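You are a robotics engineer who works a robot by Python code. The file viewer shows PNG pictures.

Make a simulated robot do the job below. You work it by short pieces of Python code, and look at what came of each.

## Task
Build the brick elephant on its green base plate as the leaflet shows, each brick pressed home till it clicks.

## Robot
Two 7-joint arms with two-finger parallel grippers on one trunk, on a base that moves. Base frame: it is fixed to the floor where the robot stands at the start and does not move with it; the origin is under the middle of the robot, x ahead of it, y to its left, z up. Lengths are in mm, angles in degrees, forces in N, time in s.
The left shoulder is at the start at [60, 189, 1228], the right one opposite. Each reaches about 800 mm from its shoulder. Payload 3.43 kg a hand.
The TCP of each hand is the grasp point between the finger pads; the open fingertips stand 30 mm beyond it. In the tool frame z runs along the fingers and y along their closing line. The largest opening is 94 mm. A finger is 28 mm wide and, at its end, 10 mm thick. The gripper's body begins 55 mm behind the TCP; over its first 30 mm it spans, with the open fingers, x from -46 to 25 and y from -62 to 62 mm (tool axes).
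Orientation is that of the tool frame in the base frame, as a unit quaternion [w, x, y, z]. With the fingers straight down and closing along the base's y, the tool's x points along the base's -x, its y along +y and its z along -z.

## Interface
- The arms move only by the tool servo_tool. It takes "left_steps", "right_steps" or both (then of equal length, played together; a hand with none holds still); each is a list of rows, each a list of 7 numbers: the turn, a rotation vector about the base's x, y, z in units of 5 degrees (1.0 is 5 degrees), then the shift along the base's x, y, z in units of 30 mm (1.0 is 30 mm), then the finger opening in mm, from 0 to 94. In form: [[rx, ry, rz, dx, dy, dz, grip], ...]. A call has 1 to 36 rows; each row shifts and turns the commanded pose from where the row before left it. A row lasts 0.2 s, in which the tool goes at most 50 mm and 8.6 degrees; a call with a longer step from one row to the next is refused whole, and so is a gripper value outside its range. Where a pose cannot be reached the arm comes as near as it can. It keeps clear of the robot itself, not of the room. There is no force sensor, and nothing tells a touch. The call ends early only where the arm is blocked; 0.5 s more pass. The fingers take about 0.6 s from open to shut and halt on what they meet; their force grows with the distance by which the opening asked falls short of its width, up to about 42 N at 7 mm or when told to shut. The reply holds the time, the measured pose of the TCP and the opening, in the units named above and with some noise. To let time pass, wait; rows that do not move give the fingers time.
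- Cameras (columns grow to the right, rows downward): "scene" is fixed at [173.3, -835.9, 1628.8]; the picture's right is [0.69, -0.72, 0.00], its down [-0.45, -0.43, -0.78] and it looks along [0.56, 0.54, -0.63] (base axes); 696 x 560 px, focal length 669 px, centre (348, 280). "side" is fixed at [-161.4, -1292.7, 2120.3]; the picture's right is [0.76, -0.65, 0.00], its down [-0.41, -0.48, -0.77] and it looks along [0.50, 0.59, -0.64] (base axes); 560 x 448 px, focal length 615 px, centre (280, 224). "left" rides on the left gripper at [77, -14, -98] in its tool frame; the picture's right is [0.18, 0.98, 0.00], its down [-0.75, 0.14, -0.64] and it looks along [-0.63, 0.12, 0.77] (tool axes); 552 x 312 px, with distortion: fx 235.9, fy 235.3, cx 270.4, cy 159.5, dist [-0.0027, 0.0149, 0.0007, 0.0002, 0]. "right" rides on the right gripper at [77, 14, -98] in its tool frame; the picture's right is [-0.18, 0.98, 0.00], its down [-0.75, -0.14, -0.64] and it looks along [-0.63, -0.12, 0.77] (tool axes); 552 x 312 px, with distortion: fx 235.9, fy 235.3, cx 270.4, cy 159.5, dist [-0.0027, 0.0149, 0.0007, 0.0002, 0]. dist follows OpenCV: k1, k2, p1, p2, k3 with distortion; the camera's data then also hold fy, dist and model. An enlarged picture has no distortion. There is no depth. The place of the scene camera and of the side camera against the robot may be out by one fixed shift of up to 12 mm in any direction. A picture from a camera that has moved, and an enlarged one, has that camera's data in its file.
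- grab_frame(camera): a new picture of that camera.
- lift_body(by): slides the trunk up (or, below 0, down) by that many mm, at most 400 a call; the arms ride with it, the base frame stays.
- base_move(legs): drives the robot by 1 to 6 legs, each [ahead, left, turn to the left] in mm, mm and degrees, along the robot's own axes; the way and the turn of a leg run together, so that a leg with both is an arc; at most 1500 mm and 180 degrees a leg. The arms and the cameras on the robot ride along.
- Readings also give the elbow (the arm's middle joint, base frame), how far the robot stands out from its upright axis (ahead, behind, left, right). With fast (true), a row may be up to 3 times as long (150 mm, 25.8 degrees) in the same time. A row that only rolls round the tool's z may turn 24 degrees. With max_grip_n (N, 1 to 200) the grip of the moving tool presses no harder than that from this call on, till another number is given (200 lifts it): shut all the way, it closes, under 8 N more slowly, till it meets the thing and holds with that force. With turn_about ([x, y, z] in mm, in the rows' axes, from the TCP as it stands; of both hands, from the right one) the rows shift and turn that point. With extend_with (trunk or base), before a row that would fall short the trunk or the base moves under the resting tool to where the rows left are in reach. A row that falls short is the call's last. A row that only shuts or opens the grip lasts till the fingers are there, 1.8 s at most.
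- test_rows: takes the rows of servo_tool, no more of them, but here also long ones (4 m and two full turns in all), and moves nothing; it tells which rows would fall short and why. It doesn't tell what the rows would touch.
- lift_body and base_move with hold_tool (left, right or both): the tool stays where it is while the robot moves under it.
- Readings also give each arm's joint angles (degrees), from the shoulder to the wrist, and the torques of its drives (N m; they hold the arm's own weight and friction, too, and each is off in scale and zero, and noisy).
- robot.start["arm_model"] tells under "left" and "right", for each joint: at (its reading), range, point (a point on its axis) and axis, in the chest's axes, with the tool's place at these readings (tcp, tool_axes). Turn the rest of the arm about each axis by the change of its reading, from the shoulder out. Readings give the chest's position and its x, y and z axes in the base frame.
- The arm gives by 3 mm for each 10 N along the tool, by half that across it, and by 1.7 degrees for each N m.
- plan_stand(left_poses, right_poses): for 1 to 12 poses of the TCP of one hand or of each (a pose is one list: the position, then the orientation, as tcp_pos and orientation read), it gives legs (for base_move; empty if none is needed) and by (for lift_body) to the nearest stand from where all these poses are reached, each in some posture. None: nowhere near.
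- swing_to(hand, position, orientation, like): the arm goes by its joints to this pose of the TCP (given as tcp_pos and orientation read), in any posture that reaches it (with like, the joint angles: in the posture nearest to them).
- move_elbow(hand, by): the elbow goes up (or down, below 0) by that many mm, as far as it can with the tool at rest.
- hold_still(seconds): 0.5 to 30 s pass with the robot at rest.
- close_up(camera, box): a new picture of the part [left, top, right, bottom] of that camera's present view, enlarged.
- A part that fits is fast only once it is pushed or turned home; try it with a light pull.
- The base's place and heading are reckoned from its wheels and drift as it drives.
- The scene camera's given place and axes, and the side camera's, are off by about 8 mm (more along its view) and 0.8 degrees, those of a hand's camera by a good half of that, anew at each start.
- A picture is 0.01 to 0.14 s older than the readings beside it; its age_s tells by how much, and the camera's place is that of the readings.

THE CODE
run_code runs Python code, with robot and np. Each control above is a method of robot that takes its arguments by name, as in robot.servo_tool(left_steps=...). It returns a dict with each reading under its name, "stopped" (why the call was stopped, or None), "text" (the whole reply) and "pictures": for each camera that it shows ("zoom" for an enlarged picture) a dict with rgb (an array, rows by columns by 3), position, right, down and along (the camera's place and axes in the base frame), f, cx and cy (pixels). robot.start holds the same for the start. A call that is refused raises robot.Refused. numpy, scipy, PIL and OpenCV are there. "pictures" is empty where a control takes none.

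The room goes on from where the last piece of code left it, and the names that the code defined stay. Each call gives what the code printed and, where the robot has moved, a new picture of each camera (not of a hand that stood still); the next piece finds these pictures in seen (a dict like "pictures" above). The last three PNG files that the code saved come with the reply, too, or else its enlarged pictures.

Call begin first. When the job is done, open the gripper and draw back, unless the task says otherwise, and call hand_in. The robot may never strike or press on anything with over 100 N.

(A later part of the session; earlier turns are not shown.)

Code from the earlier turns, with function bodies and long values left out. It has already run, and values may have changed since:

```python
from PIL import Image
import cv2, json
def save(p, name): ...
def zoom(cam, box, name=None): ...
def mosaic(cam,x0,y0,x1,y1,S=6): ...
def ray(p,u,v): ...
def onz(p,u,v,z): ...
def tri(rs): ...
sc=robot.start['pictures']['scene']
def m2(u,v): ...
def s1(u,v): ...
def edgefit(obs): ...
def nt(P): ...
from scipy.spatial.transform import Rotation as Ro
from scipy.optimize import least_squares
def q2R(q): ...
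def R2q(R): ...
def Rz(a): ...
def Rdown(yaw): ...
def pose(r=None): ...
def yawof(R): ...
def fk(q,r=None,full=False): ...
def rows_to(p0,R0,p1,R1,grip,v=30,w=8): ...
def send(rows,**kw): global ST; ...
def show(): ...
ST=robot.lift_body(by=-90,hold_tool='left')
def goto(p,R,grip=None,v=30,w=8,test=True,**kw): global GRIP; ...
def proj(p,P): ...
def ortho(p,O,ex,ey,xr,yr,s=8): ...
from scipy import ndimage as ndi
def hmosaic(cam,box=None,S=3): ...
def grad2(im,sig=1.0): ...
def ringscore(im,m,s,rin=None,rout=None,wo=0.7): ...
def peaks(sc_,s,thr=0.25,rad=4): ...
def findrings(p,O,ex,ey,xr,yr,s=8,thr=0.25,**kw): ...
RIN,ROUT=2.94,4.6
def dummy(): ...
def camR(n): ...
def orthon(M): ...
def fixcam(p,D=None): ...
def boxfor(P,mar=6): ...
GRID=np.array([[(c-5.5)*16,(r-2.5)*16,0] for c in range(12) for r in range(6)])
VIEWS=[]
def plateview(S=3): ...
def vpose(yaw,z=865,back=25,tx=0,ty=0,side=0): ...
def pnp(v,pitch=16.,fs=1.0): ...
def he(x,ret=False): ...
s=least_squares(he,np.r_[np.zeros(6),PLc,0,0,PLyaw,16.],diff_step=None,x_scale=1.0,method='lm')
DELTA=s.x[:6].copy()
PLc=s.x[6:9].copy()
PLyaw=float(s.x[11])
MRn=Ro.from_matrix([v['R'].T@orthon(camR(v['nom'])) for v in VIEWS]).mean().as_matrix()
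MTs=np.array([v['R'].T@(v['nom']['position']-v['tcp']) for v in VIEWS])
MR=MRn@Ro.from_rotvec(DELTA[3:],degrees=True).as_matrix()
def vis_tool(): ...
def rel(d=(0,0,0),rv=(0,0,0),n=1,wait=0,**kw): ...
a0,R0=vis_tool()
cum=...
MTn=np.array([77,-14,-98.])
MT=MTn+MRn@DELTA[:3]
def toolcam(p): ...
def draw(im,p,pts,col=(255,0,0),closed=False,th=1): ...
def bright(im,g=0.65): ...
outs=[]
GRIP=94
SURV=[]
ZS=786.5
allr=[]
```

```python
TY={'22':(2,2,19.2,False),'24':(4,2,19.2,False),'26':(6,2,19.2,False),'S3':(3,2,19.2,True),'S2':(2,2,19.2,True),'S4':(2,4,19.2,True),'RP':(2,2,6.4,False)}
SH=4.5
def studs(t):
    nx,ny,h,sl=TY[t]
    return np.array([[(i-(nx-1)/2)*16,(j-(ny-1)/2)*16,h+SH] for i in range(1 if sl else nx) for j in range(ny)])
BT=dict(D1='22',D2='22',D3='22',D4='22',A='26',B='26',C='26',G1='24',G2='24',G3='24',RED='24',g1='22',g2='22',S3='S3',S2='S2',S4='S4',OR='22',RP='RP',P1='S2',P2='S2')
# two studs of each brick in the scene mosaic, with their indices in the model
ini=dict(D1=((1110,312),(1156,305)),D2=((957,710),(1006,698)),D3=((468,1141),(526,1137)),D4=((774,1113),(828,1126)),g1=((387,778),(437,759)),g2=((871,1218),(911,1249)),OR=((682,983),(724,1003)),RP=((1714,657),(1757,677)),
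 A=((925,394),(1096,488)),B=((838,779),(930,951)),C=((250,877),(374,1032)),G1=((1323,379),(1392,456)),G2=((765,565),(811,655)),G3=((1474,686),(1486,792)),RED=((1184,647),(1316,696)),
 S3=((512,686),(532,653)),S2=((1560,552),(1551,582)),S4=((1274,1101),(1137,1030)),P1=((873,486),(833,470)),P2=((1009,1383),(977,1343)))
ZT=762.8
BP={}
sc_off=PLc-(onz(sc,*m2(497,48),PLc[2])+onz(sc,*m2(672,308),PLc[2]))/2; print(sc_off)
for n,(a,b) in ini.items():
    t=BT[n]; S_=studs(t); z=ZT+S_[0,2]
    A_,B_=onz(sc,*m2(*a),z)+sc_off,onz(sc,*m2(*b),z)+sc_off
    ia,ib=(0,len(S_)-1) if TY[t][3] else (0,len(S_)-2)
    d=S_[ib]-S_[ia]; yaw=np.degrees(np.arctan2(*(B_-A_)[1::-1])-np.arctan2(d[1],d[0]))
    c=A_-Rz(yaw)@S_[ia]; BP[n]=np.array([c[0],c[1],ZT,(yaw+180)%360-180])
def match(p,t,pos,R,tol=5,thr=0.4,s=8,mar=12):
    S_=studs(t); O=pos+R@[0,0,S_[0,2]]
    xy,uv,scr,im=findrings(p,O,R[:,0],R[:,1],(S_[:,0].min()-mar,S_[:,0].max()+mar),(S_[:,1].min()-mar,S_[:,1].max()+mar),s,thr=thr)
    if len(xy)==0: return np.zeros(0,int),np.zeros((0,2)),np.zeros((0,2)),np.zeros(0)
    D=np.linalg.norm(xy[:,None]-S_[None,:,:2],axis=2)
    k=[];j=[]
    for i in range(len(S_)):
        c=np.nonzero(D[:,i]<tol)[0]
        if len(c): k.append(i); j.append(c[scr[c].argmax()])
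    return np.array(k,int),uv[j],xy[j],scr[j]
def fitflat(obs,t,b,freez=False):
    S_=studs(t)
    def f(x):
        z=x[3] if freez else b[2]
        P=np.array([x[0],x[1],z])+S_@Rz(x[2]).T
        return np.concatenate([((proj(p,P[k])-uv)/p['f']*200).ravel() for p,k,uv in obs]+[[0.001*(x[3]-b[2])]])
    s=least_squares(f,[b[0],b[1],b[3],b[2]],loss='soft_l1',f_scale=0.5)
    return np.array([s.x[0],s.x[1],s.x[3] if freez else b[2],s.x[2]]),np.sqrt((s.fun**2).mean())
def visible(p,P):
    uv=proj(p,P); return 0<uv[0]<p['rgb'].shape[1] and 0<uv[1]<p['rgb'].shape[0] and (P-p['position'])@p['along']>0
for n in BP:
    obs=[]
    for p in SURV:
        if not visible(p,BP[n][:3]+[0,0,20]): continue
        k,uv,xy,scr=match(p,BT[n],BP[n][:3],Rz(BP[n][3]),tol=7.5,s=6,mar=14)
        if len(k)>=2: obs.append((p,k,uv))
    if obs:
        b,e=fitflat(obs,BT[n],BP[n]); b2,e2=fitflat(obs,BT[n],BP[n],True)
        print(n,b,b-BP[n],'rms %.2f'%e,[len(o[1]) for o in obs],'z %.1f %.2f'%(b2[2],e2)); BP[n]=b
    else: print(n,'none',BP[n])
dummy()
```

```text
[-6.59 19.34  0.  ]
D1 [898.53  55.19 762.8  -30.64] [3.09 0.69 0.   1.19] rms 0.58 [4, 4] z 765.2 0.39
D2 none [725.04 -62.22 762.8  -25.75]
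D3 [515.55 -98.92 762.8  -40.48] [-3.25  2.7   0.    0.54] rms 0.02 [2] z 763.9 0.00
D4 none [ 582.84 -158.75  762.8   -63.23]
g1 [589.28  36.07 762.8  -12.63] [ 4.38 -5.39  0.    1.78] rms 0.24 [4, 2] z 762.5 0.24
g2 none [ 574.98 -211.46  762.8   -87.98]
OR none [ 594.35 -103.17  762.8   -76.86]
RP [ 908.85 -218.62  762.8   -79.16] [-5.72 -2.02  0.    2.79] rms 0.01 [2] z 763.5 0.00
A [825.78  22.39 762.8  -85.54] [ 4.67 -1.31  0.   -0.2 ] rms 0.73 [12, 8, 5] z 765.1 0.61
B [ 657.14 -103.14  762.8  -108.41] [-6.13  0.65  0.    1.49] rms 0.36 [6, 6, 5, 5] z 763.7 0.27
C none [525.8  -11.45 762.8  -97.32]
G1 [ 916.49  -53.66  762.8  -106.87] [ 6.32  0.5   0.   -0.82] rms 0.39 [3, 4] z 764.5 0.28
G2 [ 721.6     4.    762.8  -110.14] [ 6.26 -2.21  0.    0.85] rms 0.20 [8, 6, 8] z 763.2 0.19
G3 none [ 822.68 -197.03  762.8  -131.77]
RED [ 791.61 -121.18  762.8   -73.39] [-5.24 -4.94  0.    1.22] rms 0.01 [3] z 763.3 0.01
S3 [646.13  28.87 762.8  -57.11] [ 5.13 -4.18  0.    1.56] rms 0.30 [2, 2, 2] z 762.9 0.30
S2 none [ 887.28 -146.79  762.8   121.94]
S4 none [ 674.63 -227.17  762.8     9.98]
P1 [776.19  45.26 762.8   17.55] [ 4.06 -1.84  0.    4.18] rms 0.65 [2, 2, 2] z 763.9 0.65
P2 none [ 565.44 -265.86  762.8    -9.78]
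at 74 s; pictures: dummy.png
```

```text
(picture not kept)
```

```python
scP=PLc-sc_off
def sc2w(P): return PLc+Rz(1.4)@(P-scP)+[0,-3,0]
for n,(a,b) in ini.items():
    t=BT[n]; S_=studs(t); z=ZT+S_[0,2]
    A_,B_=sc2w(onz(sc,*m2(*a),z)),sc2w(onz(sc,*m2(*b),z))
    ia,ib=(0,len(S_)-1) if TY[t][3] else (0,len(S_)-2)
    d=S_[ib]-S_[ia]; yaw=np.degrees(np.arctan2(*(B_-A_)[1::-1])-np.arctan2(d[1],d[0]))
    c=A_-Rz(yaw)@S_[ia]; BP[n]=np.array([c[0],c[1],763.5,(yaw+180)%360-180])
for n in BP:
    obs=[]
    for p in SURV:
        if not visible(p,BP[n][:3]+[0,0,20]): continue
        k,uv,xy,scr=match(p,BT[n],BP[n][:3],Rz(BP[n][3]),tol=8.5,s=6,mar=14)
        if len(k)>=2: obs.append((p,k,uv))
    if obs:
        b,e=fitflat(obs,BT[n],BP[n]); b2,e2=fitflat(obs,BT[n],BP[n],True)
        print(n,b,b-BP[n],'rms %.2f'%e,[len(o[1]) for o in obs],'z %.1f %.2f'%(b2[2],e2)); BP[n]=b
    else: print(n,'none',BP[n])
def foot(t):
    nx,ny,h,sl=TY[t]; a,b=nx*8-.1,ny*8-.1
    return np.array([[-a,-b,0],[a,-b,0],[a,b,0],[-a,b,0]])
def wire(t):
    nx,ny,h,sl=TY[t]; F=foot(t); a,b=F[2,:2]
    if not sl: T=F+[0,0,h]; L=[np.r_[T,T[:1]]]; E=[np.array([F[i],T[i]]) for i in range(4)]
    else:
        L=[np.array([[-a,y,0],[-a,y,h],[-a+16,y,h],[a,y,4.2],[a,y,0]]) for y in(-b,b)]
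        E=[np.array([L[0][i],L[1][i]]) for i in range(1,4)]
    th=np.linspace(0,2*np.pi,25)
    return [np.r_[F,F[:1]]]+L+E+[s_+np.c_[ROUT*np.cos(th),ROUT*np.sin(th),0*th] for s_ in studs(t)]
def drawb(im,p,t,pos,R,col=(255,255,0)):
    for L in wire(t): draw(im,p,pos+L@R.T,col)
ims=[]
for i in (1,4):
    p=SURV[i]; im=bright(p['rgb'])
    for n in BP:
        if visible(p,BP[n][:3]+[0,0,20]): drawb(im,p,BT[n],BP[n][:3],Rz(BP[n][3]))
    ims.append(im)
Image.fromarray(np.vstack(ims)).save('a.png')
```

```text
D1 [898.04  54.74 763.5  -30.61] [-2.75  1.32  0.   -0.18] rms 0.50 [4, 4] z 765.2 0.39
D2 [732.74 -63.38 763.5  -22.34] [-0.56  4.05  0.    2.  ] rms 0.26 [4, 3, 4] z 764.5 0.25
D3 [ 527.62 -109.62  763.5   -40.47] [-0.47  2.24  0.   -0.85] rms 0.02 [4] z 764.0 0.01
D4 [ 593.51 -165.09  763.5   -62.13] [ 0.01  2.32  0.   -0.3 ] rms 0.17 [4, 4] z 763.5 0.17
g1 [589.62  35.61 763.5  -11.83] [-1.05  2.82  0.    1.18] rms 0.34 [2, 4, 4] z 762.8 0.32
g2 [ 587.16 -217.76  763.5   -85.69] [0.23 2.54 0.   0.89] rms 0.11 [4, 2] z 763.6 0.11
OR [ 603.3  -109.1   763.5   -77.26] [-0.35  2.47  0.   -1.81] rms 0.21 [4, 4, 4] z 763.0 0.18
RP [ 924.09 -215.48  763.5   -79.05] [-2.46  1.65  0.    1.5 ] rms 0.02 [4] z 764.2 0.01
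A [825.5   22.1  763.5  -85.43] [-1.74  1.3   0.   -1.49] rms 0.66 [12, 8, 5] z 765.1 0.61
B [ 672.07 -108.28  763.5  -108.27] [-0.49  2.22  0.    0.23] rms 0.29 [12, 12, 12, 9] z 763.7 0.28
C [532.59 -18.56 763.5  -96.24] [-0.28  2.98  0.   -0.32] rms 0.26 [11, 9] z 762.8 0.24
G1 [ 916.07  -53.81  763.5  -106.71] [-2.1   1.04  0.   -2.06] rms 0.34 [4, 4] z 764.5 0.30
G2 [ 721.24    3.6   763.5  -109.91] [-0.68  2.86  0.   -0.33] rms 0.20 [8, 8, 8] z 763.3 0.20
G3 [ 832.42 -198.69  763.5  -130.29] [-1.78  1.12  0.    0.08] rms 0.55 [8, 6] z 764.1 0.54
RED [ 805.33 -118.37  763.5   -73.6 ] [-1.06  1.31  0.   -0.38] rms 0.78 [7, 8, 8, 8] z 764.5 0.76
S3 [645.9   28.53 763.5  -57.09] [-1.05  2.79  0.    0.18] rms 0.31 [2, 2, 2] z 762.8 0.30
S2 [ 895.07 -146.8   763.5   124.22] [-2.49  1.22  0.    0.88] rms 0.01 [2] z 764.4 0.00
S4 [ 686.67 -230.88  763.5    10.97] [-0.27  2.69  0.   -0.41] rms 0.14 [4, 4, 2] z 763.6 0.14
P1 [775.9   45.07 763.5   17.54] [-1.79  2.07  0.    2.77] rms 0.64 [2, 2, 2] z 763.9 0.65
P2 [ 579.3  -272.71  763.5    -9.6 ] [ 0.58  2.2   0.   -1.23] rms 0.01 [2] z 764.0 0.00
at 74 s; pictures: a.png
```

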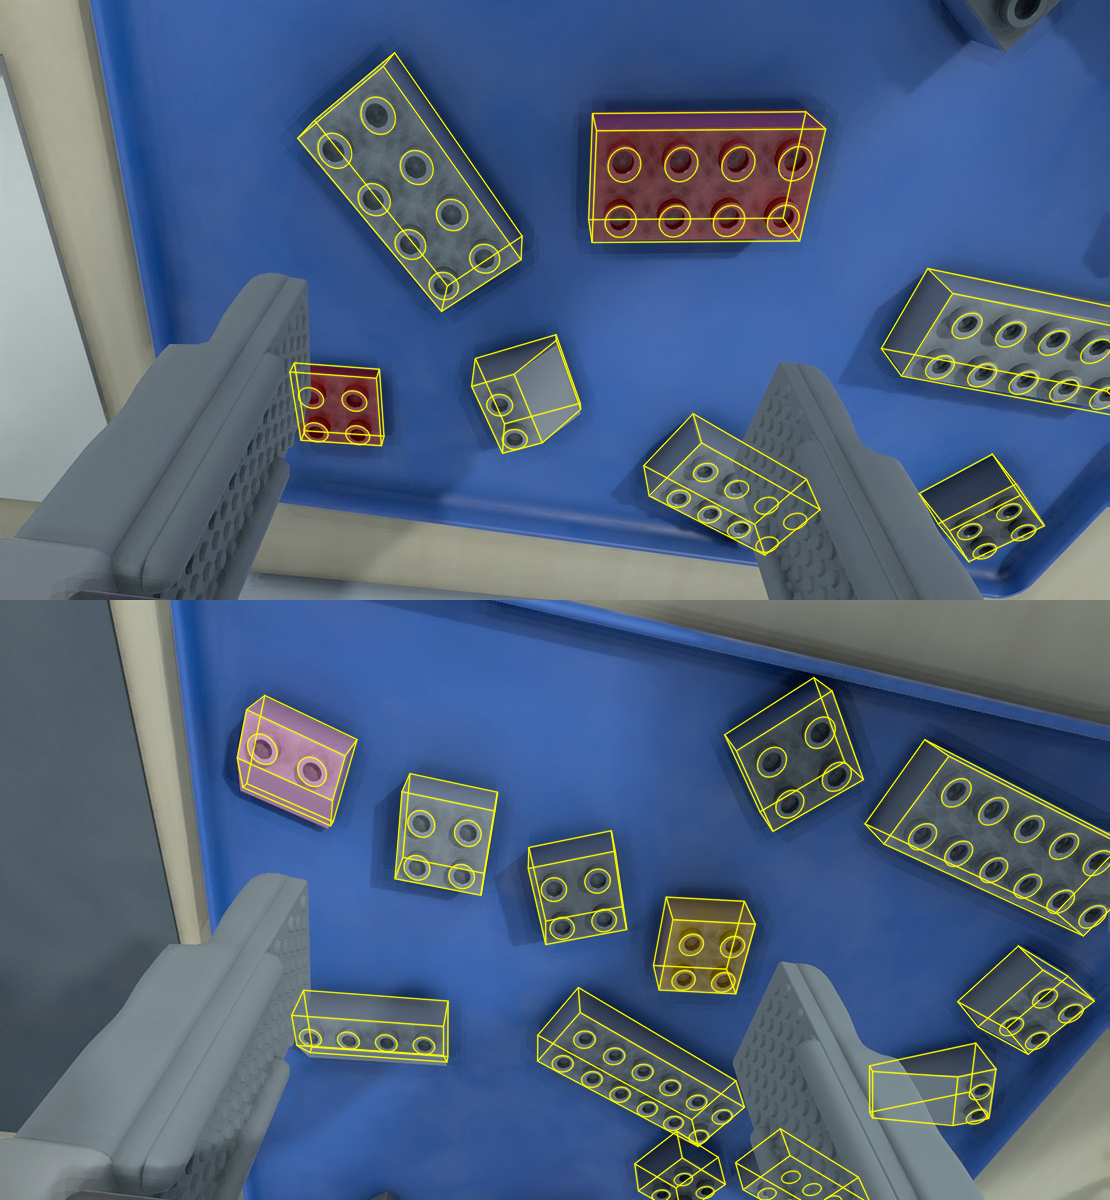

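```python
for n in BP: BP[n][2]=763.7
# rim from the scene mosaic (top of rim, corners)
for z in (772,776,780):
    print(z,[sc2w(onz(sc,*m2(u,v),z))[:2] for u,v in [(75,898),(935,1580),(1135,222)]])
p=SURV[4]
for z in (772,776,780): print(z,'front',[onz(p,u,v,z)[:2] for u,v in [(640,22),(1090,130)]],'right',[onz(p,u,v,z)[:2] for u,v in [(182,20),(215,320)]])
p=SURV[1]
for z in (772,776,780): print(z,'right',[onz(p,u,v,z)[:2] for u,v in [(97,20),(152,320)]],'back',[onz(p,u,v,z)[:2] for u,v in [(320,512),(740,558)]])
p=SURV[3]; save(dict(rgb=bright(p['rgb'])),'a.png')
```

```text
772 [array([493.1 ,  62.89]), array([ 523.67, -306.43]), array([944.  , 100.89])]
776 [array([491.7 ,  58.69]), array([ 522.13, -308.9 ]), array([940.5 ,  96.52])]
780 [array([490.31,  54.5 ]), array([ 520.59, -311.36]), array([937.  ,  92.15])]
772 front [array([ 505.74, -173.57]), array([492.72, -18.  ])] right [array([ 544.08, -308.41]), array([ 646.75, -299.63])]
776 front [array([ 505.38, -174.17]), array([492.55, -21.03])] right [array([ 543.11, -306.9 ]), array([ 644.18, -298.26])]
780 front [array([ 505.01, -174.76]), array([492.39, -24.06])] right [array([ 542.14, -305.38]), array([ 641.61, -296.88])]
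772 right [array([ 812.26, -289.24]), array([ 901.67, -280.85])] back [array([ 978.25, -217.25]), array([954.83, -30.05])]
776 right [array([ 811.18, -287.35]), array([ 899.  , -279.11])] back [array([ 974.21, -216.64]), array([951.21, -32.79])]
780 right [array([ 810.11, -285.46]), array([ 896.33, -277.37])] back [array([ 970.17, -216.04]), array([947.59, -35.53])]
at 74 s; pictures: a.png
```

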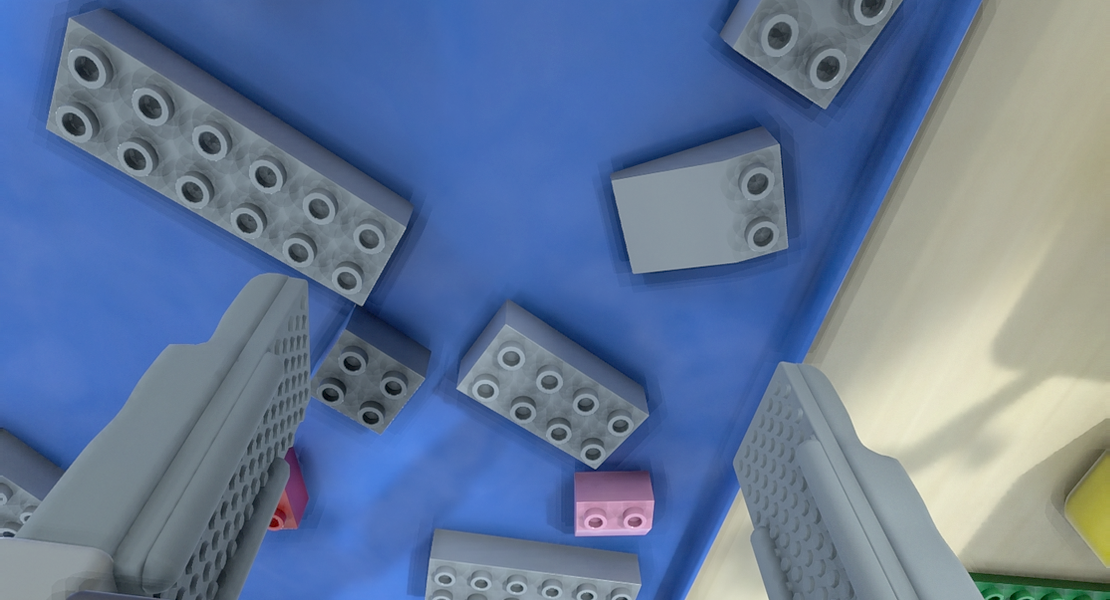

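```python
TRAYyaw=4.8; TRAYo=np.array([505.4,-174,0])
def trayc(P): return (np.asarray(P)-TRAYo)@Rz(TRAYyaw)
print(trayc([[492.5,-21,0],[543,-307,0],[899,-279,0],[974,-217,0],[951,-33,0],[940.5,96.5,0],[491.7,59,0]]))
TRX=(4,452); TRY=(-132,232)
def polyd(A,B):
    def segd(P,Q):
        d=1e9
        for i in range(len(Q)):
            a,b=Q[i],Q[(i+1)%len(Q)]; t=np.clip((P-a)@(b-a)/((b-a)@(b-a)),0,1)
            d=min(d,np.linalg.norm(P-a-t[:,None]*(b-a),axis=1).min())
        return d
    ar,_=cv2.intersectConvexConvex(A.astype(np.float32),B.astype(np.float32))
    return -np.sqrt(ar) if ar>0 else min(segd(A,B),segd(B,A))
INTRAY=set(BP)
def clearance(n,k,extra=10,off=0):
    """k: tool yaw = brick yaw + 90k. even k closes along the brick's y"""
    nx,ny,h,sl=TY[BT[n]]; w=(ny if k%2==0 else nx)*16+extra
    Rt=Rz(BP[n][3]+90*k); out=[]
    for sg in(-1,1):
        F=np.array([[-14+off,sg*w/2,0],[14+off,sg*w/2,0],[14+off,sg*(w/2+10.5),0],[-14+off,sg*(w/2+10.5),0]])@Rt.T+BP[n][:3]
        for m in INTRAY:
            if m!=n: out.append((polyd(F[:,:2],(foot(BT[m])@Rz(BP[m][3]).T+BP[m][:3])[:,:2]),m))
        T=trayc(F); out.append((min(T[:,0].min()-TRX[0],TRX[1]-T[:,0].max(),T[:,1].min()-TRY[0],TRY[1]-T[:,1].max()),'rim'))
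    d,m=min(out); return round(float(d),1),m
SHO=np.array([395,70.3])
for n in BP:
    v=BP[n][:2]-SHO; az=np.degrees(np.arctan2(v[1],v[0]))
    print(n,BT[n],BP[n],'r %.0f az %.0f'%(np.linalg.norm(v),az),'y-grip',clearance(n,0),'x-grip',clearance(n,1))
```

```text
[[  -0.05  153.54    0.  ]
 [  26.34 -135.68    0.  ]
 [ 383.43 -137.57    0.  ]
 [ 463.36  -82.06    0.  ]
 [ 455.84  103.22    0.  ]
 [ 456.21  233.14    0.  ]
 [   5.84  233.33    0.  ]]
D1 22 [898.04  54.74 763.7  -30.61] r 503 az -2 y-grip (3.1, 'rim') x-grip (7.3, 'rim')
D2 22 [732.74 -63.38 763.7  -22.34] r 363 az -22 y-grip (4.9, 'G2') x-grip (1.7, 'B')
D3 22 [ 527.62 -109.62  763.7   -40.47] r 224 az -54 y-grip (-8.7, 'rim') x-grip (-8.6, 'rim')
D4 22 [ 593.51 -165.09  763.7   -62.13] r 308 az -50 y-grip (10.7, 'g2') x-grip (1.7, 'g2')
g1 22 [589.62  35.61 763.7  -11.83] r 198 az -10 y-grip (-4.0, 'rim') x-grip (-3.1, 'S3')
g2 22 [ 587.16 -217.76  763.7   -85.69] r 346 az -56 y-grip (20.9, 'P2') x-grip (-0.4, 'D4')
OR 22 [ 603.3  -109.1   763.7   -77.26] r 275 az -41 y-grip (14.9, 'B') x-grip (1.4, 'D4')
RP RP [ 924.09 -215.48  763.7   -79.05] r 601 az -28 y-grip (5.4, 'rim') x-grip (21.0, 'rim')
A 26 [825.5   22.1  763.7  -85.43] r 433 az -6 y-grip (0.2, 'P1') x-grip (-0.2, 'rim')
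B 26 [ 672.07 -108.28  763.7  -108.27] r 330 az -33 y-grip (17.2, 'OR') x-grip (12.9, 'D2')
C 26 [532.59 -18.56 763.7  -96.24] r 164 az -33 y-grip (2.5, 'rim') x-grip (5.5, 'D3')
G1 24 [ 916.07  -53.81  763.7  -106.71] r 536 az -13 y-grip (-1.7, 'rim') x-grip (2.3, 'rim')
G2 24 [ 721.24    3.6   763.7  -109.91] r 333 az -12 y-grip (19.2, 'S3') x-grip (4.2, 'D2')
G3 24 [ 832.42 -198.69  763.7  -130.29] r 514 az -32 y-grip (18.8, 'RED') x-grip (15.6, 'S2')
RED 24 [ 805.33 -118.37  763.7   -73.6 ] r 452 az -25 y-grip (38.8, 'S2') x-grip (9.3, 'G3')
S3 S3 [645.9   28.53 763.7  -57.09] r 254 az -9 y-grip (8.4, 'g1') x-grip (0.5, 'rim')
S2 S2 [ 895.07 -146.8   763.7   124.22] r 545 az -23 y-grip (14.5, 'G3') x-grip (22.6, 'RP')
S4 S4 [ 686.67 -230.88  763.7    10.97] r 419 az -46 y-grip (11.4, 'rim') x-grip (42.8, 'rim')
P1 S2 [775.9   45.07 763.7   17.54] r 382 az -4 y-grip (2.5, 'rim') x-grip (-3.2, 'A')
P2 S2 [ 579.3  -272.71  763.7    -9.6 ] r 389 az -62 y-grip (-6.5, 'rim') x-grip (6.1, 'rim')
at 74 s; pictures: none, as the robot has not moved
```

```python
def boxtool(Pt,mar=5):
    b=robot.start['pictures']['left']; c=toolcam(dict(f=b['f'],cx=b['cx'],cy=b['cy']))
    uv=proj(c,Pt)
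    return [max(0,uv[:,0].min()-mar),max(0,uv[:,1].min()-mar),min(552,uv[:,0].max()+mar),min(235,uv[:,1].max()+mar)]
def corners(t):
    F=foot(t); return np.r_[F,F+[0,0,TY[t][2]+SH]]
def snap(Pt,S=4,mar=5): return toolcam(hmosaic('left',boxtool(Pt,mar),S))
def rv2R(v): return Ro.from_rotvec(v,degrees=True).as_matrix()
def R2rv(R): return Ro.from_matrix(R).as_rotvec(degrees=True)
def edges_of(t):
    nx,ny,h,sl=TY[t]; a,b=nx*8-.1,ny*8-.1
    prof=[(-a,0),(-a,h),(-a+16,h),(a,LIP),(a,0)] if sl else [(-a,0),(-a,h),(a,h),(a,0)]
    n=len(prof); nrm=[]
    for i in range(n):
        d=np.subtract(prof[(i+1)%n],prof[i]); v=np.array([-d[1],0,d[0]]); nrm.append(v/np.linalg.norm(v))
    E=[]
    for i in range(n):
        x,z=prof[i]; x2,z2=prof[(i+1)%n]
        E.append((np.array([x,-b,z]),np.array([x,b,z]),nrm[i-1],nrm[i]))
        for sg in(-1,1): E.append((np.array([x,sg*b,z]),np.array([x2,sg*b,z2]),nrm[i],np.array([0,sg,0.])))
    return E
LIP=4.2
def hitbox(o,P,lo,hi):
    d=P-o
    with np.errstate(divide='ignore',invalid='ignore'):
        t1=(lo-o)/d; t2=(hi-o)/d
    tn=np.minimum(t1,t2).max(-1); tf=np.maximum(t1,t2).min(-1)
    return (tn<tf)&(tn<0.999)&(tf>0)
def fingerhide(Pt,w=None,m=1.5):
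    w=ST['left_gripper_width'] if w is None else w
    h=np.zeros(len(Pt),bool)
    for sg in(-1,1):
        for (x,y0,y1,z0,z1) in [(14,0,10,0,30),(15.5,-1.5,15,-55,6)]:
            ys=sorted([sg*(w/2+y0-m),sg*(w/2+y1+m)])
            h|=hitbox(MT,Pt,np.array([-x-m,ys[0],z0]),np.array([x+m,ys[1],z1+m*0.3]))
    h|=hitbox(MT,Pt,np.array([-46,-70,-120.]),np.array([30,70,-52.]))
    return h
def edgeobs(p,t,pos,R,rng=0.8,hide=None):
    """points on the brick's straight edges and where the picture has them"""
    g=np.log(p['rgb'].astype(np.float32)+15); g=cv2.GaussianBlur(g,(0,0),0.8)
    cam=R.T@(p['position']-pos); out=[]; S_=studs(t)
    for ei,(A,B,n1,n2) in enumerate(edges_of(t)):
        v=cam-(A+B)/2; v/=np.linalg.norm(v); c1,c2=n1@v,n2@v
        if max(c1,c2)<0.15 or 0<min(c1,c2)<0.12: continue
        L=np.linalg.norm(B-A)
        if L<8 or n1@n2>0.8: continue
        P=A+np.linspace(2,L-2,int(L/1.5))[:,None]*(B-A)/L
        ok=np.ones(len(P),bool)
        for s_ in S_: ok&=~hitbox(cam,P,s_-[5.2,5.2,SH-.3],s_+[5.2,5.2,.8])
        Pt=pos+P@R.T; ok&=~fingerhide(Pt)
        if hide is not None: ok&=~hide(Pt)
        P,Pt=P[ok],Pt[ok]
        if len(P)<4: continue
        uv=proj(p,Pt); d=proj(p,pos+R@B)-proj(p,pos+R@A); d/=np.linalg.norm(d); nn=np.array([-d[1],d[0]])
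        ppm=p['f']/((Pt.mean(0)-p['position'])@p['along']); n_=rng*ppm
        ts=np.arange(-n_-1,n_+1.01,0.25); Q=uv[:,None]+ts[None,:,None]*nn-0.5
        h_,w_=g.shape[:2]; ins=((Q[...,0]>1)&(Q[...,0]<w_-2)&(Q[...,1]>1)&(Q[...,1]<h_-2)).all(1)
        if ins.sum()<4: continue
        Q,P,uv=Q[ins],P[ins],uv[ins]
        pr=np.stack([ndi.map_coordinates(g[...,c],[Q[...,1],Q[...,0]],order=1) for c in range(3)],-1)
        gr=np.linalg.norm(pr[:,8:]-pr[:,:-8],axis=-1); tt=ts[4:-4]
        k=gr.argmax(1); st=gr.max(1); ok=(k>0)&(k<len(tt)-1)&(st>0.06)
        for i in np.nonzero(ok)[0]: out.append((P[i],uv[i]+tt[k[i]]*nn,nn,ei))
    return out
def fitbrick(p,t,pos,R,tol=6,tilt_sd=0.25,pos_sd=(20,20,20),hide=None,edges=True,verbose=False):
    S_=studs(t); R0=R.copy(); pos0=pos.copy(); ppm=p['f']/((pos-p['position'])@p['along'])
    info=None
    for it in range(4):
        if it<2:
            k,uv,xy,scr=match(p,t,pos,R,tol=tol if it==0 else 2.0,thr=0.3,s=10,mar=8+(tol if it==0 else 2))
            if len(k):
                Pt=pos+S_[k]@R.T; ok=~fingerhide(Pt)
                if hide is not None: ok&=~hide(Pt)
                k,uv,scr=k[ok],uv[ok],scr[ok]
            if len(k)<2: raise RuntimeError('too few rings %d'%len(k))
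        E=edgeobs(p,t,pos,R,rng=[0,1.3,0.7,0.45][it],hide=hide) if (edges and it>0) else []
        EP=np.array([e[0] for e in E]).reshape(-1,3); EU=np.array([e[1] for e in E]).reshape(-1,2); EN=np.array([e[2] for e in E]).reshape(-1,2)
        def f(x):
            Rr=R0@rv2R(x[3:])
            r1=(proj(p,x[:3]+S_[k]@Rr.T)-uv).ravel()/ppm/0.05
            r2=((proj(p,x[:3]+EP@Rr.T)-EU)*EN).sum(1)/ppm/0.15 if len(E) else []
            return np.r_[r1,r2,x[3:5]/tilt_sd,(x[:3]-pos0)/(np.array(pos_sd) if it else np.minimum(pos_sd,[20,20,2]))]
        s=least_squares(f,np.r_[pos,R2rv(R0.T@R)],loss='cauchy' if it>1 else 'soft_l1',f_scale=1.5)
        pos,R=s.x[:3],R0@rv2R(s.x[3:])
        r=f(s.x); info='rings %d rms %.3f edges %d mad %.3f tilt %s'%(len(k),np.sqrt((r[:2*len(k)]**2).mean())*.05,len(E),np.median(np.abs(r[2*len(k):-5]))*.15 if len(E) else 0,np.round(s.x[3:5],2))
        if verbose: print(it,pos,info)
    return pos,R,info
def w2t(pos,R):
    tcp,Rt=pose(); return Rt.T@(pos-tcp),Rt.T@R
def t2w(pos,R):
    tcp,Rt=pose(); return tcp+Rt@pos,Rt@R
def settle(): 
    global ST
    ST=robot.hold_still(seconds=0.6)
def view(im,name='a.png',sc_=1.0):
    im=im[::-1,::-1]
    if sc_!=1: im=cv2.resize(im,None,fx=sc_,fy=sc_,interpolation=cv2.INTER_AREA)
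    Image.fromarray(np.ascontiguousarray(im)).save(name)
def lookbrick(n,tol=6,S=4,name=None):
    pos,R=w2t(BP[n][:3],Rz(BP[n][3]))
    p=snap(pos+corners(BT[n])@R.T,S,mar=12)
    pos,R,info=fitbrick(p,BT[n],pos,R,tol=tol,tilt_sd=0.1)
    pw,Rw=t2w(pos,R); BP[n]=np.r_[pw[:2],763.7,np.degrees(np.arctan2(Rw[1,0],Rw[0,0]))]
    print(n,'tool',pos,'world',pw,'yaw %.2f'%BP[n][3],info)
    if name:
        im=bright(p['rgb']); drawb(im,p,BT[n],pos,R); view(im,name)
    return pos,R,p
def wrap(a): return (a+180)%360-180
def j7of(P,yaw):
    v=np.array(P[:2])-SHO; return yaw-np.degrees(np.arctan2(v[1],v[0]))+0.2
def curyaw():
    p,R=pose(); y=yawof(R); j=ST['left_joint angles'][6]
    return y+360*round((j-j7of(p,y))/360)
def travel(wps,yaw,grip=None,v=30):
    """through waypoints, turning to yaw (unwrapped) on the way"""
    global GRIP
    if grip is not None: GRIP=grip
    p0,R0=pose(); y0=curyaw(); P=[p0]+[np.array(w,float) for w in wps]
    Ls=np.r_[0,np.cumsum([np.linalg.norm(P[i+1]-P[i]) for i in range(len(P)-1)])]
    n=int(max(2,np.ceil(Ls[-1]/v),np.ceil(abs(yaw-y0)/8)))
    rows=[]; pp,Rp=p0,R0
    for i in range(1,n+1):
        u=i/n; q=np.array([np.interp(u*Ls[-1],Ls,[x[j] for x in P]) for j in range(3)]); Rq=Rdown(y0+(yaw-y0)*u)
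        rows.append([*map(float,R2rv(Rq@Rp.T)/5),*map(float,(q-pp)/30),float(GRIP)]); pp,Rp=q,Rq
    t=robot.test_rows(left_steps=rows[:36])['text']
    if not t.startswith('every row'): raise RuntimeError(t)
    return send(rows)
n='D4'
travel([[*BP[n][:2],900]],BP[n][3],grip=44); goto([*BP[n][:2],763.7+30+36],Rdown(BP[n][3])); settle(); show()
pos,R,p=lookbrick(n,name='a.png')
```

```text
t 78.3 tcp [ 595.2 -165.1  831.2] yaw -61.75 z-axis [0.0027, 0.0007, -1.0] w 43.7 q [35.0, 26.5, 45.8, 99.0, -0.3, 8.5, -12.1] chest z 1139.8
D4 tool [-0.25 -0.27 65.71] world [ 595.26 -165.41  765.49] yaw -62.19 rings 4 rms 0.167 edges 112 mad 0.049 tilt [ 0.01 -0.11]
at 78 s; pictures: scene, left, side, a.png
```

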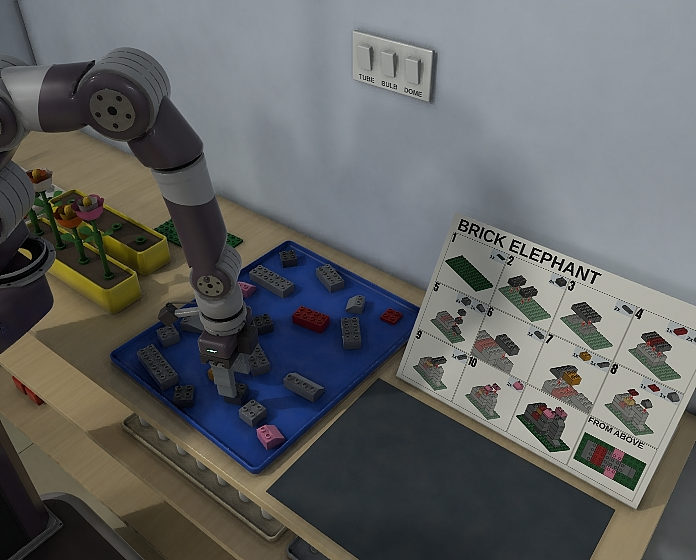

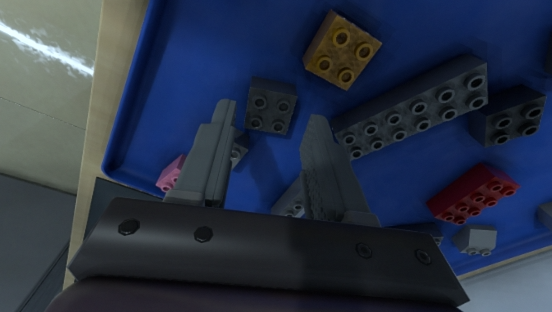

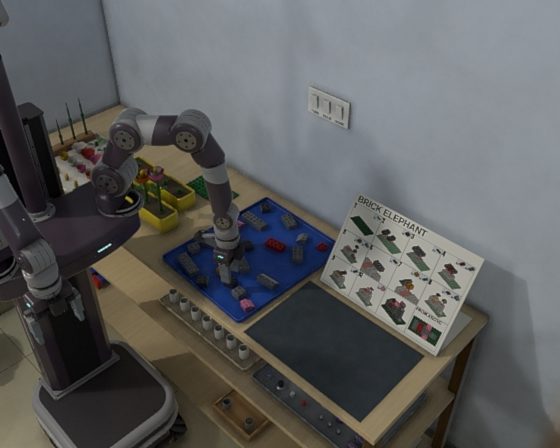

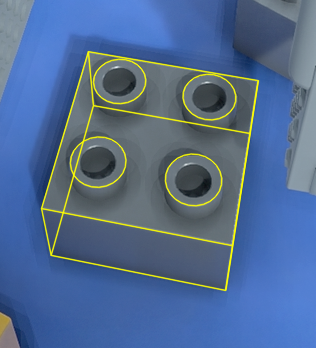

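```python
def fitdims(p,t,pos,R):
    S_=studs(t); nx,ny,h,sl=TY[t]; ppm=p['f']/((pos-p['position'])@p['along'])
    k,uv,xy,scr=match(p,t,pos,R,tol=2,thr=0.3,s=10,mar=10)
    E=edgeobs(p,t,pos,R,rng=0.9)
    EP=np.array([e[0] for e in E]); EU=np.array([e[1] for e in E]); EN=np.array([e[2] for e in E]); EI=np.array([e[3] for e in E])
    def f(x):
        Rr=R@rv2R(x[3:6]); S2=S_+[0,0,x[6]]; P=EP.copy()
        P[:,0]+=np.sign(P[:,0])*(np.abs(P[:,0])>nx*8-.2)*x[7]; P[:,1]+=np.sign(P[:,1])*(np.abs(P[:,1])>ny*8-.2)*x[7]
        P[:,2]-=(P[:,2]<.01)*x[8]
        return np.r_[(proj(p,x[:3]+S2[k]@Rr.T)-uv).ravel()/ppm/0.05,((proj(p,x[:3]+P@Rr.T)-EU)*EN).sum(1)/ppm/0.15,x[3:5]/0.15]
    s=least_squares(f,np.r_[pos,np.zeros(6)],loss='cauchy',f_scale=1.5)
    r=f(s.x); print('dpos',s.x[:3]-pos,'rot',s.x[3:6],'dSH,dhalf,dh',s.x[6:],'ring rms',np.sqrt((r[:2*len(k)]**2).mean())*.05,{int(i):round(float(np.median(r[2*len(k):-2][EI==i])*.15),2) for i in set(EI)})
fitdims(p,'22',pos,R)
for m in ['OR','B','D2','RED']:
    a,b,c=lookbrick(m,S=5,name=m+'.png' if m in('OR','B') else None); fitdims(c,BT[m],a,b)
```

```text
dpos [ 0.44 -0.06 -0.86] rot [ 0.05 -0.   -0.03] dSH,dhalf,dh [-0.48 -0.07 -0.15] ring rms 0.01040087356013232 {0: -0.01, 1: -0.01, 2: -0.14, 3: 0.01, 4: -0.04, 5: 0.04, 6: 0.07}
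OR tool [44.71 35.22 65.94] world [ 605.24 -109.    765.33] yaw -77.28 rings 4 rms 0.074 edges 96 mad 0.028 tilt [ 0.43 -0.  ]
dpos [ 0.17 -0.27 -0.88] rot [ 0.01 -0.01  0.02] dSH,dhalf,dh [-0.31 -0.11  0.14] ring rms 0.015857234553633873 {4: -0.01, 5: -0.01, 6: -0.07, 7: -0.07, 10: -0.0}
B tool [12.95 96.91 66.33] world [ 674.62 -107.78  765.13] yaw -107.93 rings 12 rms 0.259 edges 163 mad 0.033 tilt [0.18 0.64]
dpos [ 0.48 -1.25 -1.4 ] rot [-0.07 -0.49 -0.36] dSH,dhalf,dh [-0.39 -0.15 -0.25] ring rms 0.0123673264424987 {1: -0.02, 3: -0.02, 4: 0.01, 5: 0.02, 10: 0.0}
D2 tool [ 23.44 172.77  67.29] world [736.48 -62.63 764.37] yaw -22.14 rings 4 rms 0.163 edges 117 mad 0.038 tilt [ 0.32 -0.05]
dpos [ 0.68 -2.23 -1.76] rot [-0.01  0.01  0.04] dSH,dhalf,dh [-0.23 -0.18 -0.26] ring rms 0.022948893244002184 {0: 0.01, 1: -0.06, 2: -0.06, 3: 0.0, 4: -0.01, 5: 0.24, 6: -0.21, 7: 0.0, 10: -0.04}
RED tool [-58.67 212.01  67.16] world [ 809.91 -116.39  764.66] yaw -73.30 rings 6 rms 0.272 edges 149 mad 0.045 tilt [0.24 0.06]
dpos [ 1.42 -2.77 -1.79] rot [-0.11  0.08 -0.01] dSH,dhalf,dh [-0.32 -0.11 -0.28] ring rms 0.015129539797390096 {0: 0.0, 1: 0.05, 2: -0.01, 3: 0.04, 4: 0.01, 5: 0.0, 7: -0.18, 10: 0.0}
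at 78 s; pictures: OR.png, B.png
```

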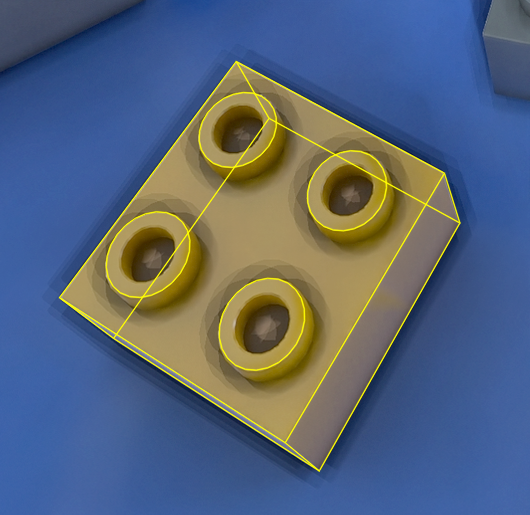

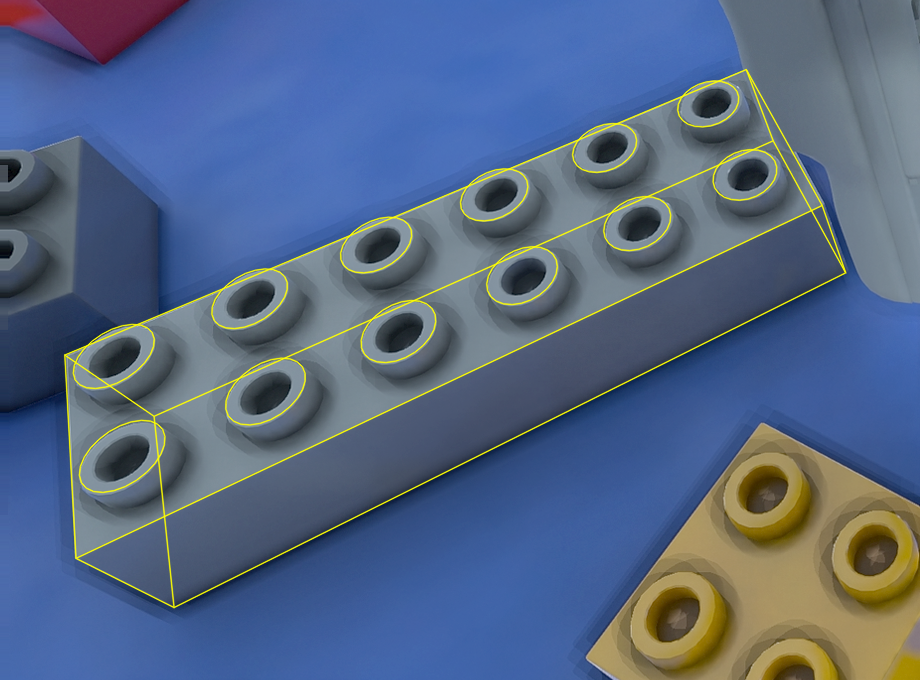

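```python
SH=4.1; MT=np.array([79.2,-15.1,-98.1]); ZT=764.3
import inspect
def foot(t):
    nx,ny,h,sl=TY[t]; a,b=nx*8-.2,ny*8-.2
    return np.array([[-a,-b,0],[a,-b,0],[a,b,0],[-a,b,0]])
def edges_of(t):
    nx,ny,h,sl=TY[t]; a,b=nx*8-.2,ny*8-.2
    prof=[(-a,.1),(-a,h),(-a+15.8,h),(a,LIP),(a,.1)] if sl else [(-a,.1),(-a,h),(a,h),(a,.1)]
    n=len(prof); nrm=[]
    for i in range(n):
        d=np.subtract(prof[(i+1)%n],prof[i]); v=np.array([-d[1],0,d[0]]); nrm.append(v/np.linalg.norm(v))
    E=[]
    for i in range(n):
        x,z=prof[i]; x2,z2=prof[(i+1)%n]
        E.append((np.array([x,-b,z]),np.array([x,b,z]),nrm[i-1],nrm[i]))
        for sg in(-1,1): E.append((np.array([x,sg*b,z]),np.array([x2,sg*b,z2]),nrm[i],np.array([0,sg,0.])))
    return E
def lookbrick(n,tol=6,S=4,name=None):
    pos,R=w2t(BP[n][:3],Rz(BP[n][3]))
    p=snap(pos+corners(BT[n])@R.T,S,mar=12)
    pos,R,info=fitbrick(p,BT[n],pos,R,tol=tol,tilt_sd=0.1,pos_sd=(20,20,0.8))
    pw,Rw=t2w(pos,R); BP[n]=np.r_[pw[:2],ZT,np.degrees(np.arctan2(Rw[1,0],Rw[0,0]))]
    print(n,'tool',pos,'world',pw,'yaw %.2f'%BP[n][3],info)
    if name:
        im=bright(p['rgb']); drawb(im,p,BT[n],pos,R); view(im,name)
    return pos,R,p
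for n in BP: BP[n][2]=ZT
def step_to(pos,R,pos_d,R_d,n=None,rot=True,**kw):
    """move the tool so that a fixed thing now at (pos,R) in the tool frame comes to (pos_d,R_d)"""
    tcp,Rt=pose()
    Rn=R@R_d.T if rot else np.eye(3); d=pos-Rn@pos_d
    dw=Rt@d; rv=Rt@R2rv(Rn)
    n=n or int(max(1,np.ceil(np.linalg.norm(dw)/10),np.ceil(np.linalg.norm(rv)/4)))
    rel(dw,rv,n=n,wait=2,**kw); return dw,rv
def gripR(k): return Rdown(90*k).T      # brick's axes in the tool frame
n='D4';k=0
pos,R,p=lookbrick(n)
print(step_to(pos,R,np.array([0,0,57.]),gripR(k)))
pos,R,p=lookbrick(n); print(R2rv(R@gripR(k).T))
print(step_to(pos,R,np.array([0,0,37.5]),gripR(k)))
pos,R,p=lookbrick(n,name='a.png'); print(R2rv(R@gripR(k).T)); show()
```

```text
D4 tool [ 0.04 -0.4  66.01] world [ 595.01 -165.2   765.19] yaw -62.19 rings 4 rms 0.019 edges 113 mad 0.060 tilt [-0.   -0.14]
(array([-0.25,  0.02, -9.01]), array([-0.16,  0.09, -0.44]))
D4 tool [ 0.09 -0.06 56.74] world [ 593.37 -164.74  764.56] yaw -62.15 rings 4 rms 0.025 edges 111 mad 0.043 tilt [-0.03 -0.27]
[-0.37 -0.04 -0.11]
(array([ -0.4 ,  -0.17, -19.24]), array([ 0.14, -0.34,  0.11]))
D4 tool [-0.63 -0.18 37.87] world [ 593.96 -165.46  764.74] yaw -62.10 rings 4 rms 0.023 edges 113 mad 0.035 tilt [-0.03 -0.34]
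[ 0.17  0.11 -0.06]
t 79.8 tcp [ 593.6 -164.6  802.6] yaw -62.16 z-axis [0.0058, -0.0058, -1.0] w 43.7 q [34.9, 31.6, 46.8, 96.2, -1.0, 4.8, -11.9] chest z 1139.8
at 80 s; pictures: scene, left, side, a.png
```

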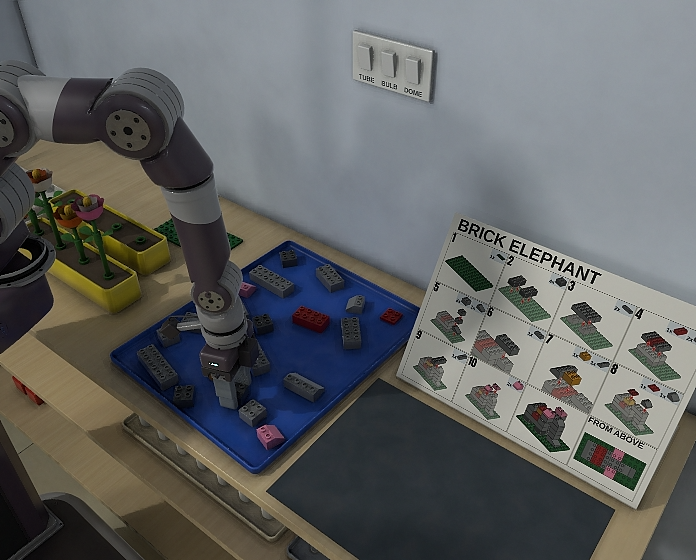

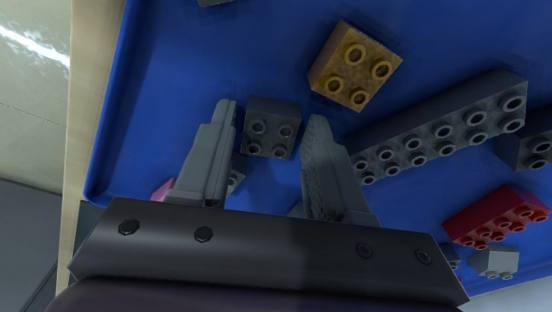

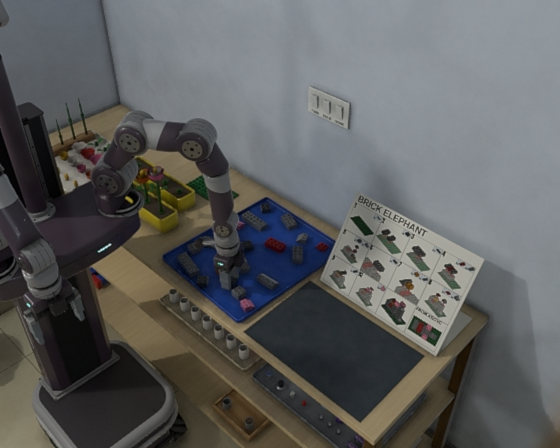

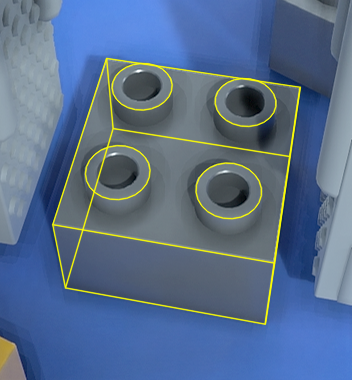

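```python
def grip(w,wait=2,**kw):
    global GRIP
    GRIP=w; return send([[0,0,0,0,0,0,float(w)]]*(1+wait),**kw)
HELD=None
def inhand(name=None,tol=3,S=5,tilt_sd=0.5):
    t=BT[HELD['n']]; p=snap(HELD['pos']+corners(t)@HELD['R'].T,S,mar=4)
    pos,R,info=fitbrick(p,t,HELD['pos'],HELD['R'],tol=tol,tilt_sd=tilt_sd,pos_sd=(3,3,1.0))
    print(' in hand',pos,'rot',R2rv(R@gripR(HELD['k']).T),'w',ST['left_gripper_width'],info)
    HELD.update(pos=pos,R=R)
    if name:
        im=bright(p['rgb']); drawb(im,p,t,pos,R); view(im,name)
    return p
HELD=dict(n=n,k=k,pos=pos,R=R)
grip(0); inhand()
rel([0,0,40],n=3,wait=1); inhand('a.png'); INTRAY.discard(n); show()
```

```text
in hand [-0.97  0.31 38.13] rot [ 0.38  0.19 -0.1 ] w 30.6 rings 4 rms 0.030 edges 49 mad 0.027 tilt [-0.21  0.08]
 in hand [-1.07  0.41 38.54] rot [ 0.34  0.98 -0.02] w 30.6 rings 4 rms 0.128 edges 45 mad 0.017 tilt [0.04 0.79]
t 81.8 tcp [ 592.4 -162.3  842.6] yaw -62.16 z-axis [0.0058, -0.0058, -1.0] w 30.6 q [35.1, 24.3, 44.8, 101.4, -0.5, 8.9, -12.5] chest z 1139.8
at 82 s; pictures: scene, left, side, a.png
```

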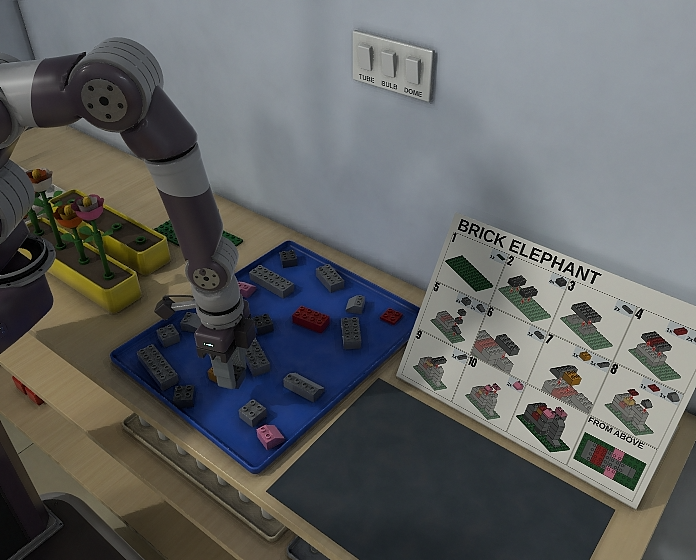

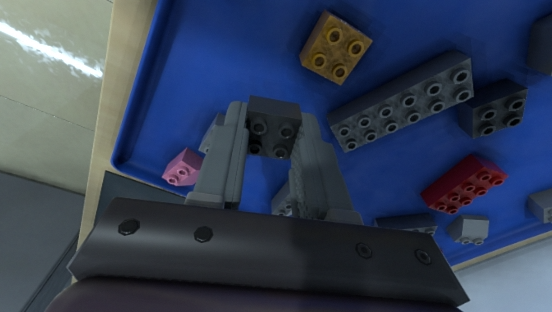

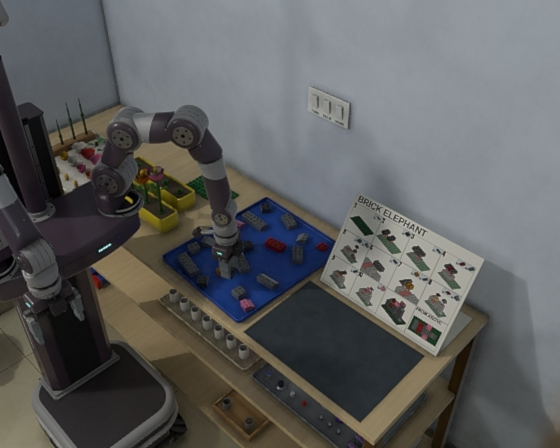

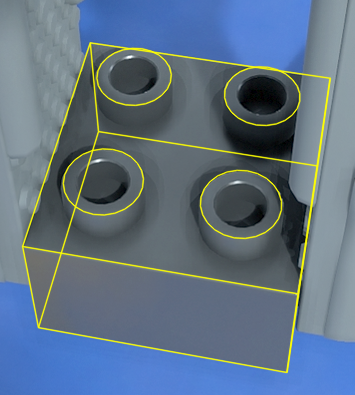

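```python
def slot(c,r,lev,yaw=0): return np.array([(c-5.5)*16,(r-2.5)*16,-SH+19.2*lev]),Rz(yaw)
BUILT=[]
def bbox(t,pos,R):
    C=pos+np.r_[foot(t),foot(t)+[0,0,TY[t][2]]]@R.T; return C.min(0),C.max(0)
def structstuds():
    P=[GRID]+[pos+studs(t)@R.T for (n,t,pos,R) in BUILT]; P=np.vstack(P); ok=np.ones(len(P),bool)
    for (n,t,pos,R) in BUILT:
        lo,hi=bbox(t,pos,R); ok&=~((P>lo)&(P<hi)).all(1)
    return P[ok]
def structhide(Pp,cam,m=0.0):
    h=np.zeros(len(Pp),bool)
    for (n,t,pos,R) in BUILT:
        lo,hi=bbox(t,pos,R); h|=hitbox(cam,Pp,lo-[m,m,0],hi+[m,m,0])
    return h
def heldhide(Pt,m=1.0):
    if HELD is None: return np.zeros(len(Pt),bool)
    t=BT[HELD['n']]; C=corners(t); R=HELD['R']; pos=HELD['pos']
    return hitbox(R.T@(MT-pos),(Pt-pos)@R,C.min(0)-m,C.max(0)+m)
def visstuds(pos,R):
    P=structstuds(); cam=R.T@(MT-pos); ok=np.ones(len(P),bool)
    for d in [(0,0,0),(3.5,0,0),(-3.5,0,0),(0,3.5,0),(0,-3.5,0)]:
        Q=P+d; Qt=pos+Q@R.T
        ok&=~structhide(Q,cam)&~fingerhide(Qt,m=.5)&~heldhide(Qt)
    b=robot.start['pictures']['left']; c=toolcam(dict(f=b['f'],cx=b['cx'],cy=b['cy'])); uv=proj(c,pos+P@R.T)
    v=cam-P; ok&=(uv[:,0]>95)&(uv[:,0]<460)&(uv[:,1]>8)&(uv[:,1]<200)&(v[:,2]/np.linalg.norm(v,axis=1)>0.6)
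    return P[ok]
PLr=None
def lookplate(S=3,name=None,tol=4,quiet=False,extra=()):
    global PLc,PLyaw
    pos,R=w2t(PLc,Rz(PLyaw)); R0=R.copy(); pos0=pos.copy()
    P=visstuds(pos,R); Pt=pos+P@R.T
    if HELD is not None: Pt=np.r_[Pt,HELD['pos']+corners(BT[HELD['n']])@HELD['R'].T]
    p=snap(Pt,S,mar=10)
    for it in range(2):
        P=visstuds(pos,R); K=[];UV=[]
        for z in np.unique(np.round(P[:,2],1)):
            Q=P[np.abs(P[:,2]-z)<.06]; m=8+tol
            xy,uv,scr,_=findrings(p,pos+R[:,2]*Q[0,2],R[:,0],R[:,1],(Q[:,0].min()-m,Q[:,0].max()+m),(Q[:,1].min()-m,Q[:,1].max()+m),7,thr=0.33)
            for q in Q:
                c=np.nonzero(np.linalg.norm(xy-q[:2],axis=1)<(tol if it==0 else 1.0))[0]
                if len(c): K.append(q); UV.append(uv[c[scr[c].argmax()]])
        K=np.array(K);UV=np.array(UV)
        if len(K)<5: raise RuntimeError('plate: too few rings %d of %d'%(len(K),len(P)))
        ppm=p['f']/((pos+K@R.T-MT)@p['along'])
        def f(x): return np.r_[((proj(p,x[:3]+K@(R0@rv2R(x[3:])).T)-UV)/ppm[:,None]).ravel()/0.06,x[3:5]/0.15,(x[2]-pos0[2])/1.0]
        s=least_squares(f,np.r_[pos,R2rv(R0.T@R)],loss='soft_l1' if it==0 else 'cauchy',f_scale=1.5)
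        pos,R=s.x[:3],R0@rv2R(s.x[3:])
        if it==0 and np.linalg.norm(pos-pos0)<0.7: break
    r=np.abs(f(s.x)[:-3])*.06
    pw,Rw=t2w(pos,R); yw=np.degrees(np.arctan2(Rw[1,0],Rw[0,0]))
    if not quiet: print(' plate',pw,'yaw %.2f'%yw,'rings %d/%d mad %.3f max %.2f'%(len(K),len(P),np.median(r),r.max()),'tilt',s.x[3:5])
    PLc=np.r_[pw[:2],0.7*PLc[2]+0.3*pw[2]]; PLyaw=yw
    if name:
        im=bright(p['rgb'])
        for u in UV: cv2.circle(im,tuple(np.round((u-.5)*16).astype(int)),32,(255,0,0),-1,cv2.LINE_AA,4)
        for (t,sp,sR) in extra: drawb(im,p,t,pos+R@sp,R@sR,(0,255,255))
        view(im,name)
    return pos,R,p
def slot_err(pos,R,sl):
    """held brick against its slot, in the plate's axes"""
    bp=R.T@(HELD['pos']-pos); bR=R.T@HELD['R']
    return bp-sl[0],R2rv(bR@sl[1].T)
def toolpose_for(sl,up):
    Rb=Rz(PLyaw)@sl[1]; pb=PLc+Rz(PLyaw)@sl[0]+[0,0,up]
    Rt=Rb@HELD['R'].T; return pb-Rt@HELD['pos'],Rt
PLc[2]=771.3
HELD['R']=rv2R([0.38,0.19,-0.1])@gripR(0); HELD['pos']=np.array([-0.97,0.31,38.13])
SL=slot(1.5,3.5,0,90)
P,Rt=toolpose_for(SL,14); print(P,yawof(Rt))
travel([[620,-140,900],[800,120,900],[P[0],P[1],880]],yawof(Rt)); goto(P,Rt,v=15); settle(); show()
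inhand('b.png',tilt_sd=0.15)
pos,R,p=lookplate(name='a.png',extra=[('22',*SL)]); print(slot_err(pos,R,SL))
```

```text
[824.12 339.59 819.32] 9.310028666375878
t 89.1 tcp [822.2 338.9 818.9] yaw 9.40 z-axis [0.0018, 0.0022, -1.0] w 30.5 q [116.2, 60.9, 20.7, 57.0, -0.1, 41.1, -22.5] chest z 1141.0
 in hand [-0.89  0.4  40.16] rot [ 0.35  1.41 -0.25] w 30.5 rings 4 rms 0.140 edges 50 mad 0.035 tilt [0.03 1.22]
 plate [819.68 275.52 769.7 ] yaw -80.54 rings 37/37 mad 0.008 max 0.04 tilt [0.   0.08]
(array([ 1.42, -2.11, 13.07]), array([-1.29, -0.32,  0.19]))
at 89 s; pictures: scene, left, side, b.png, a.png
```

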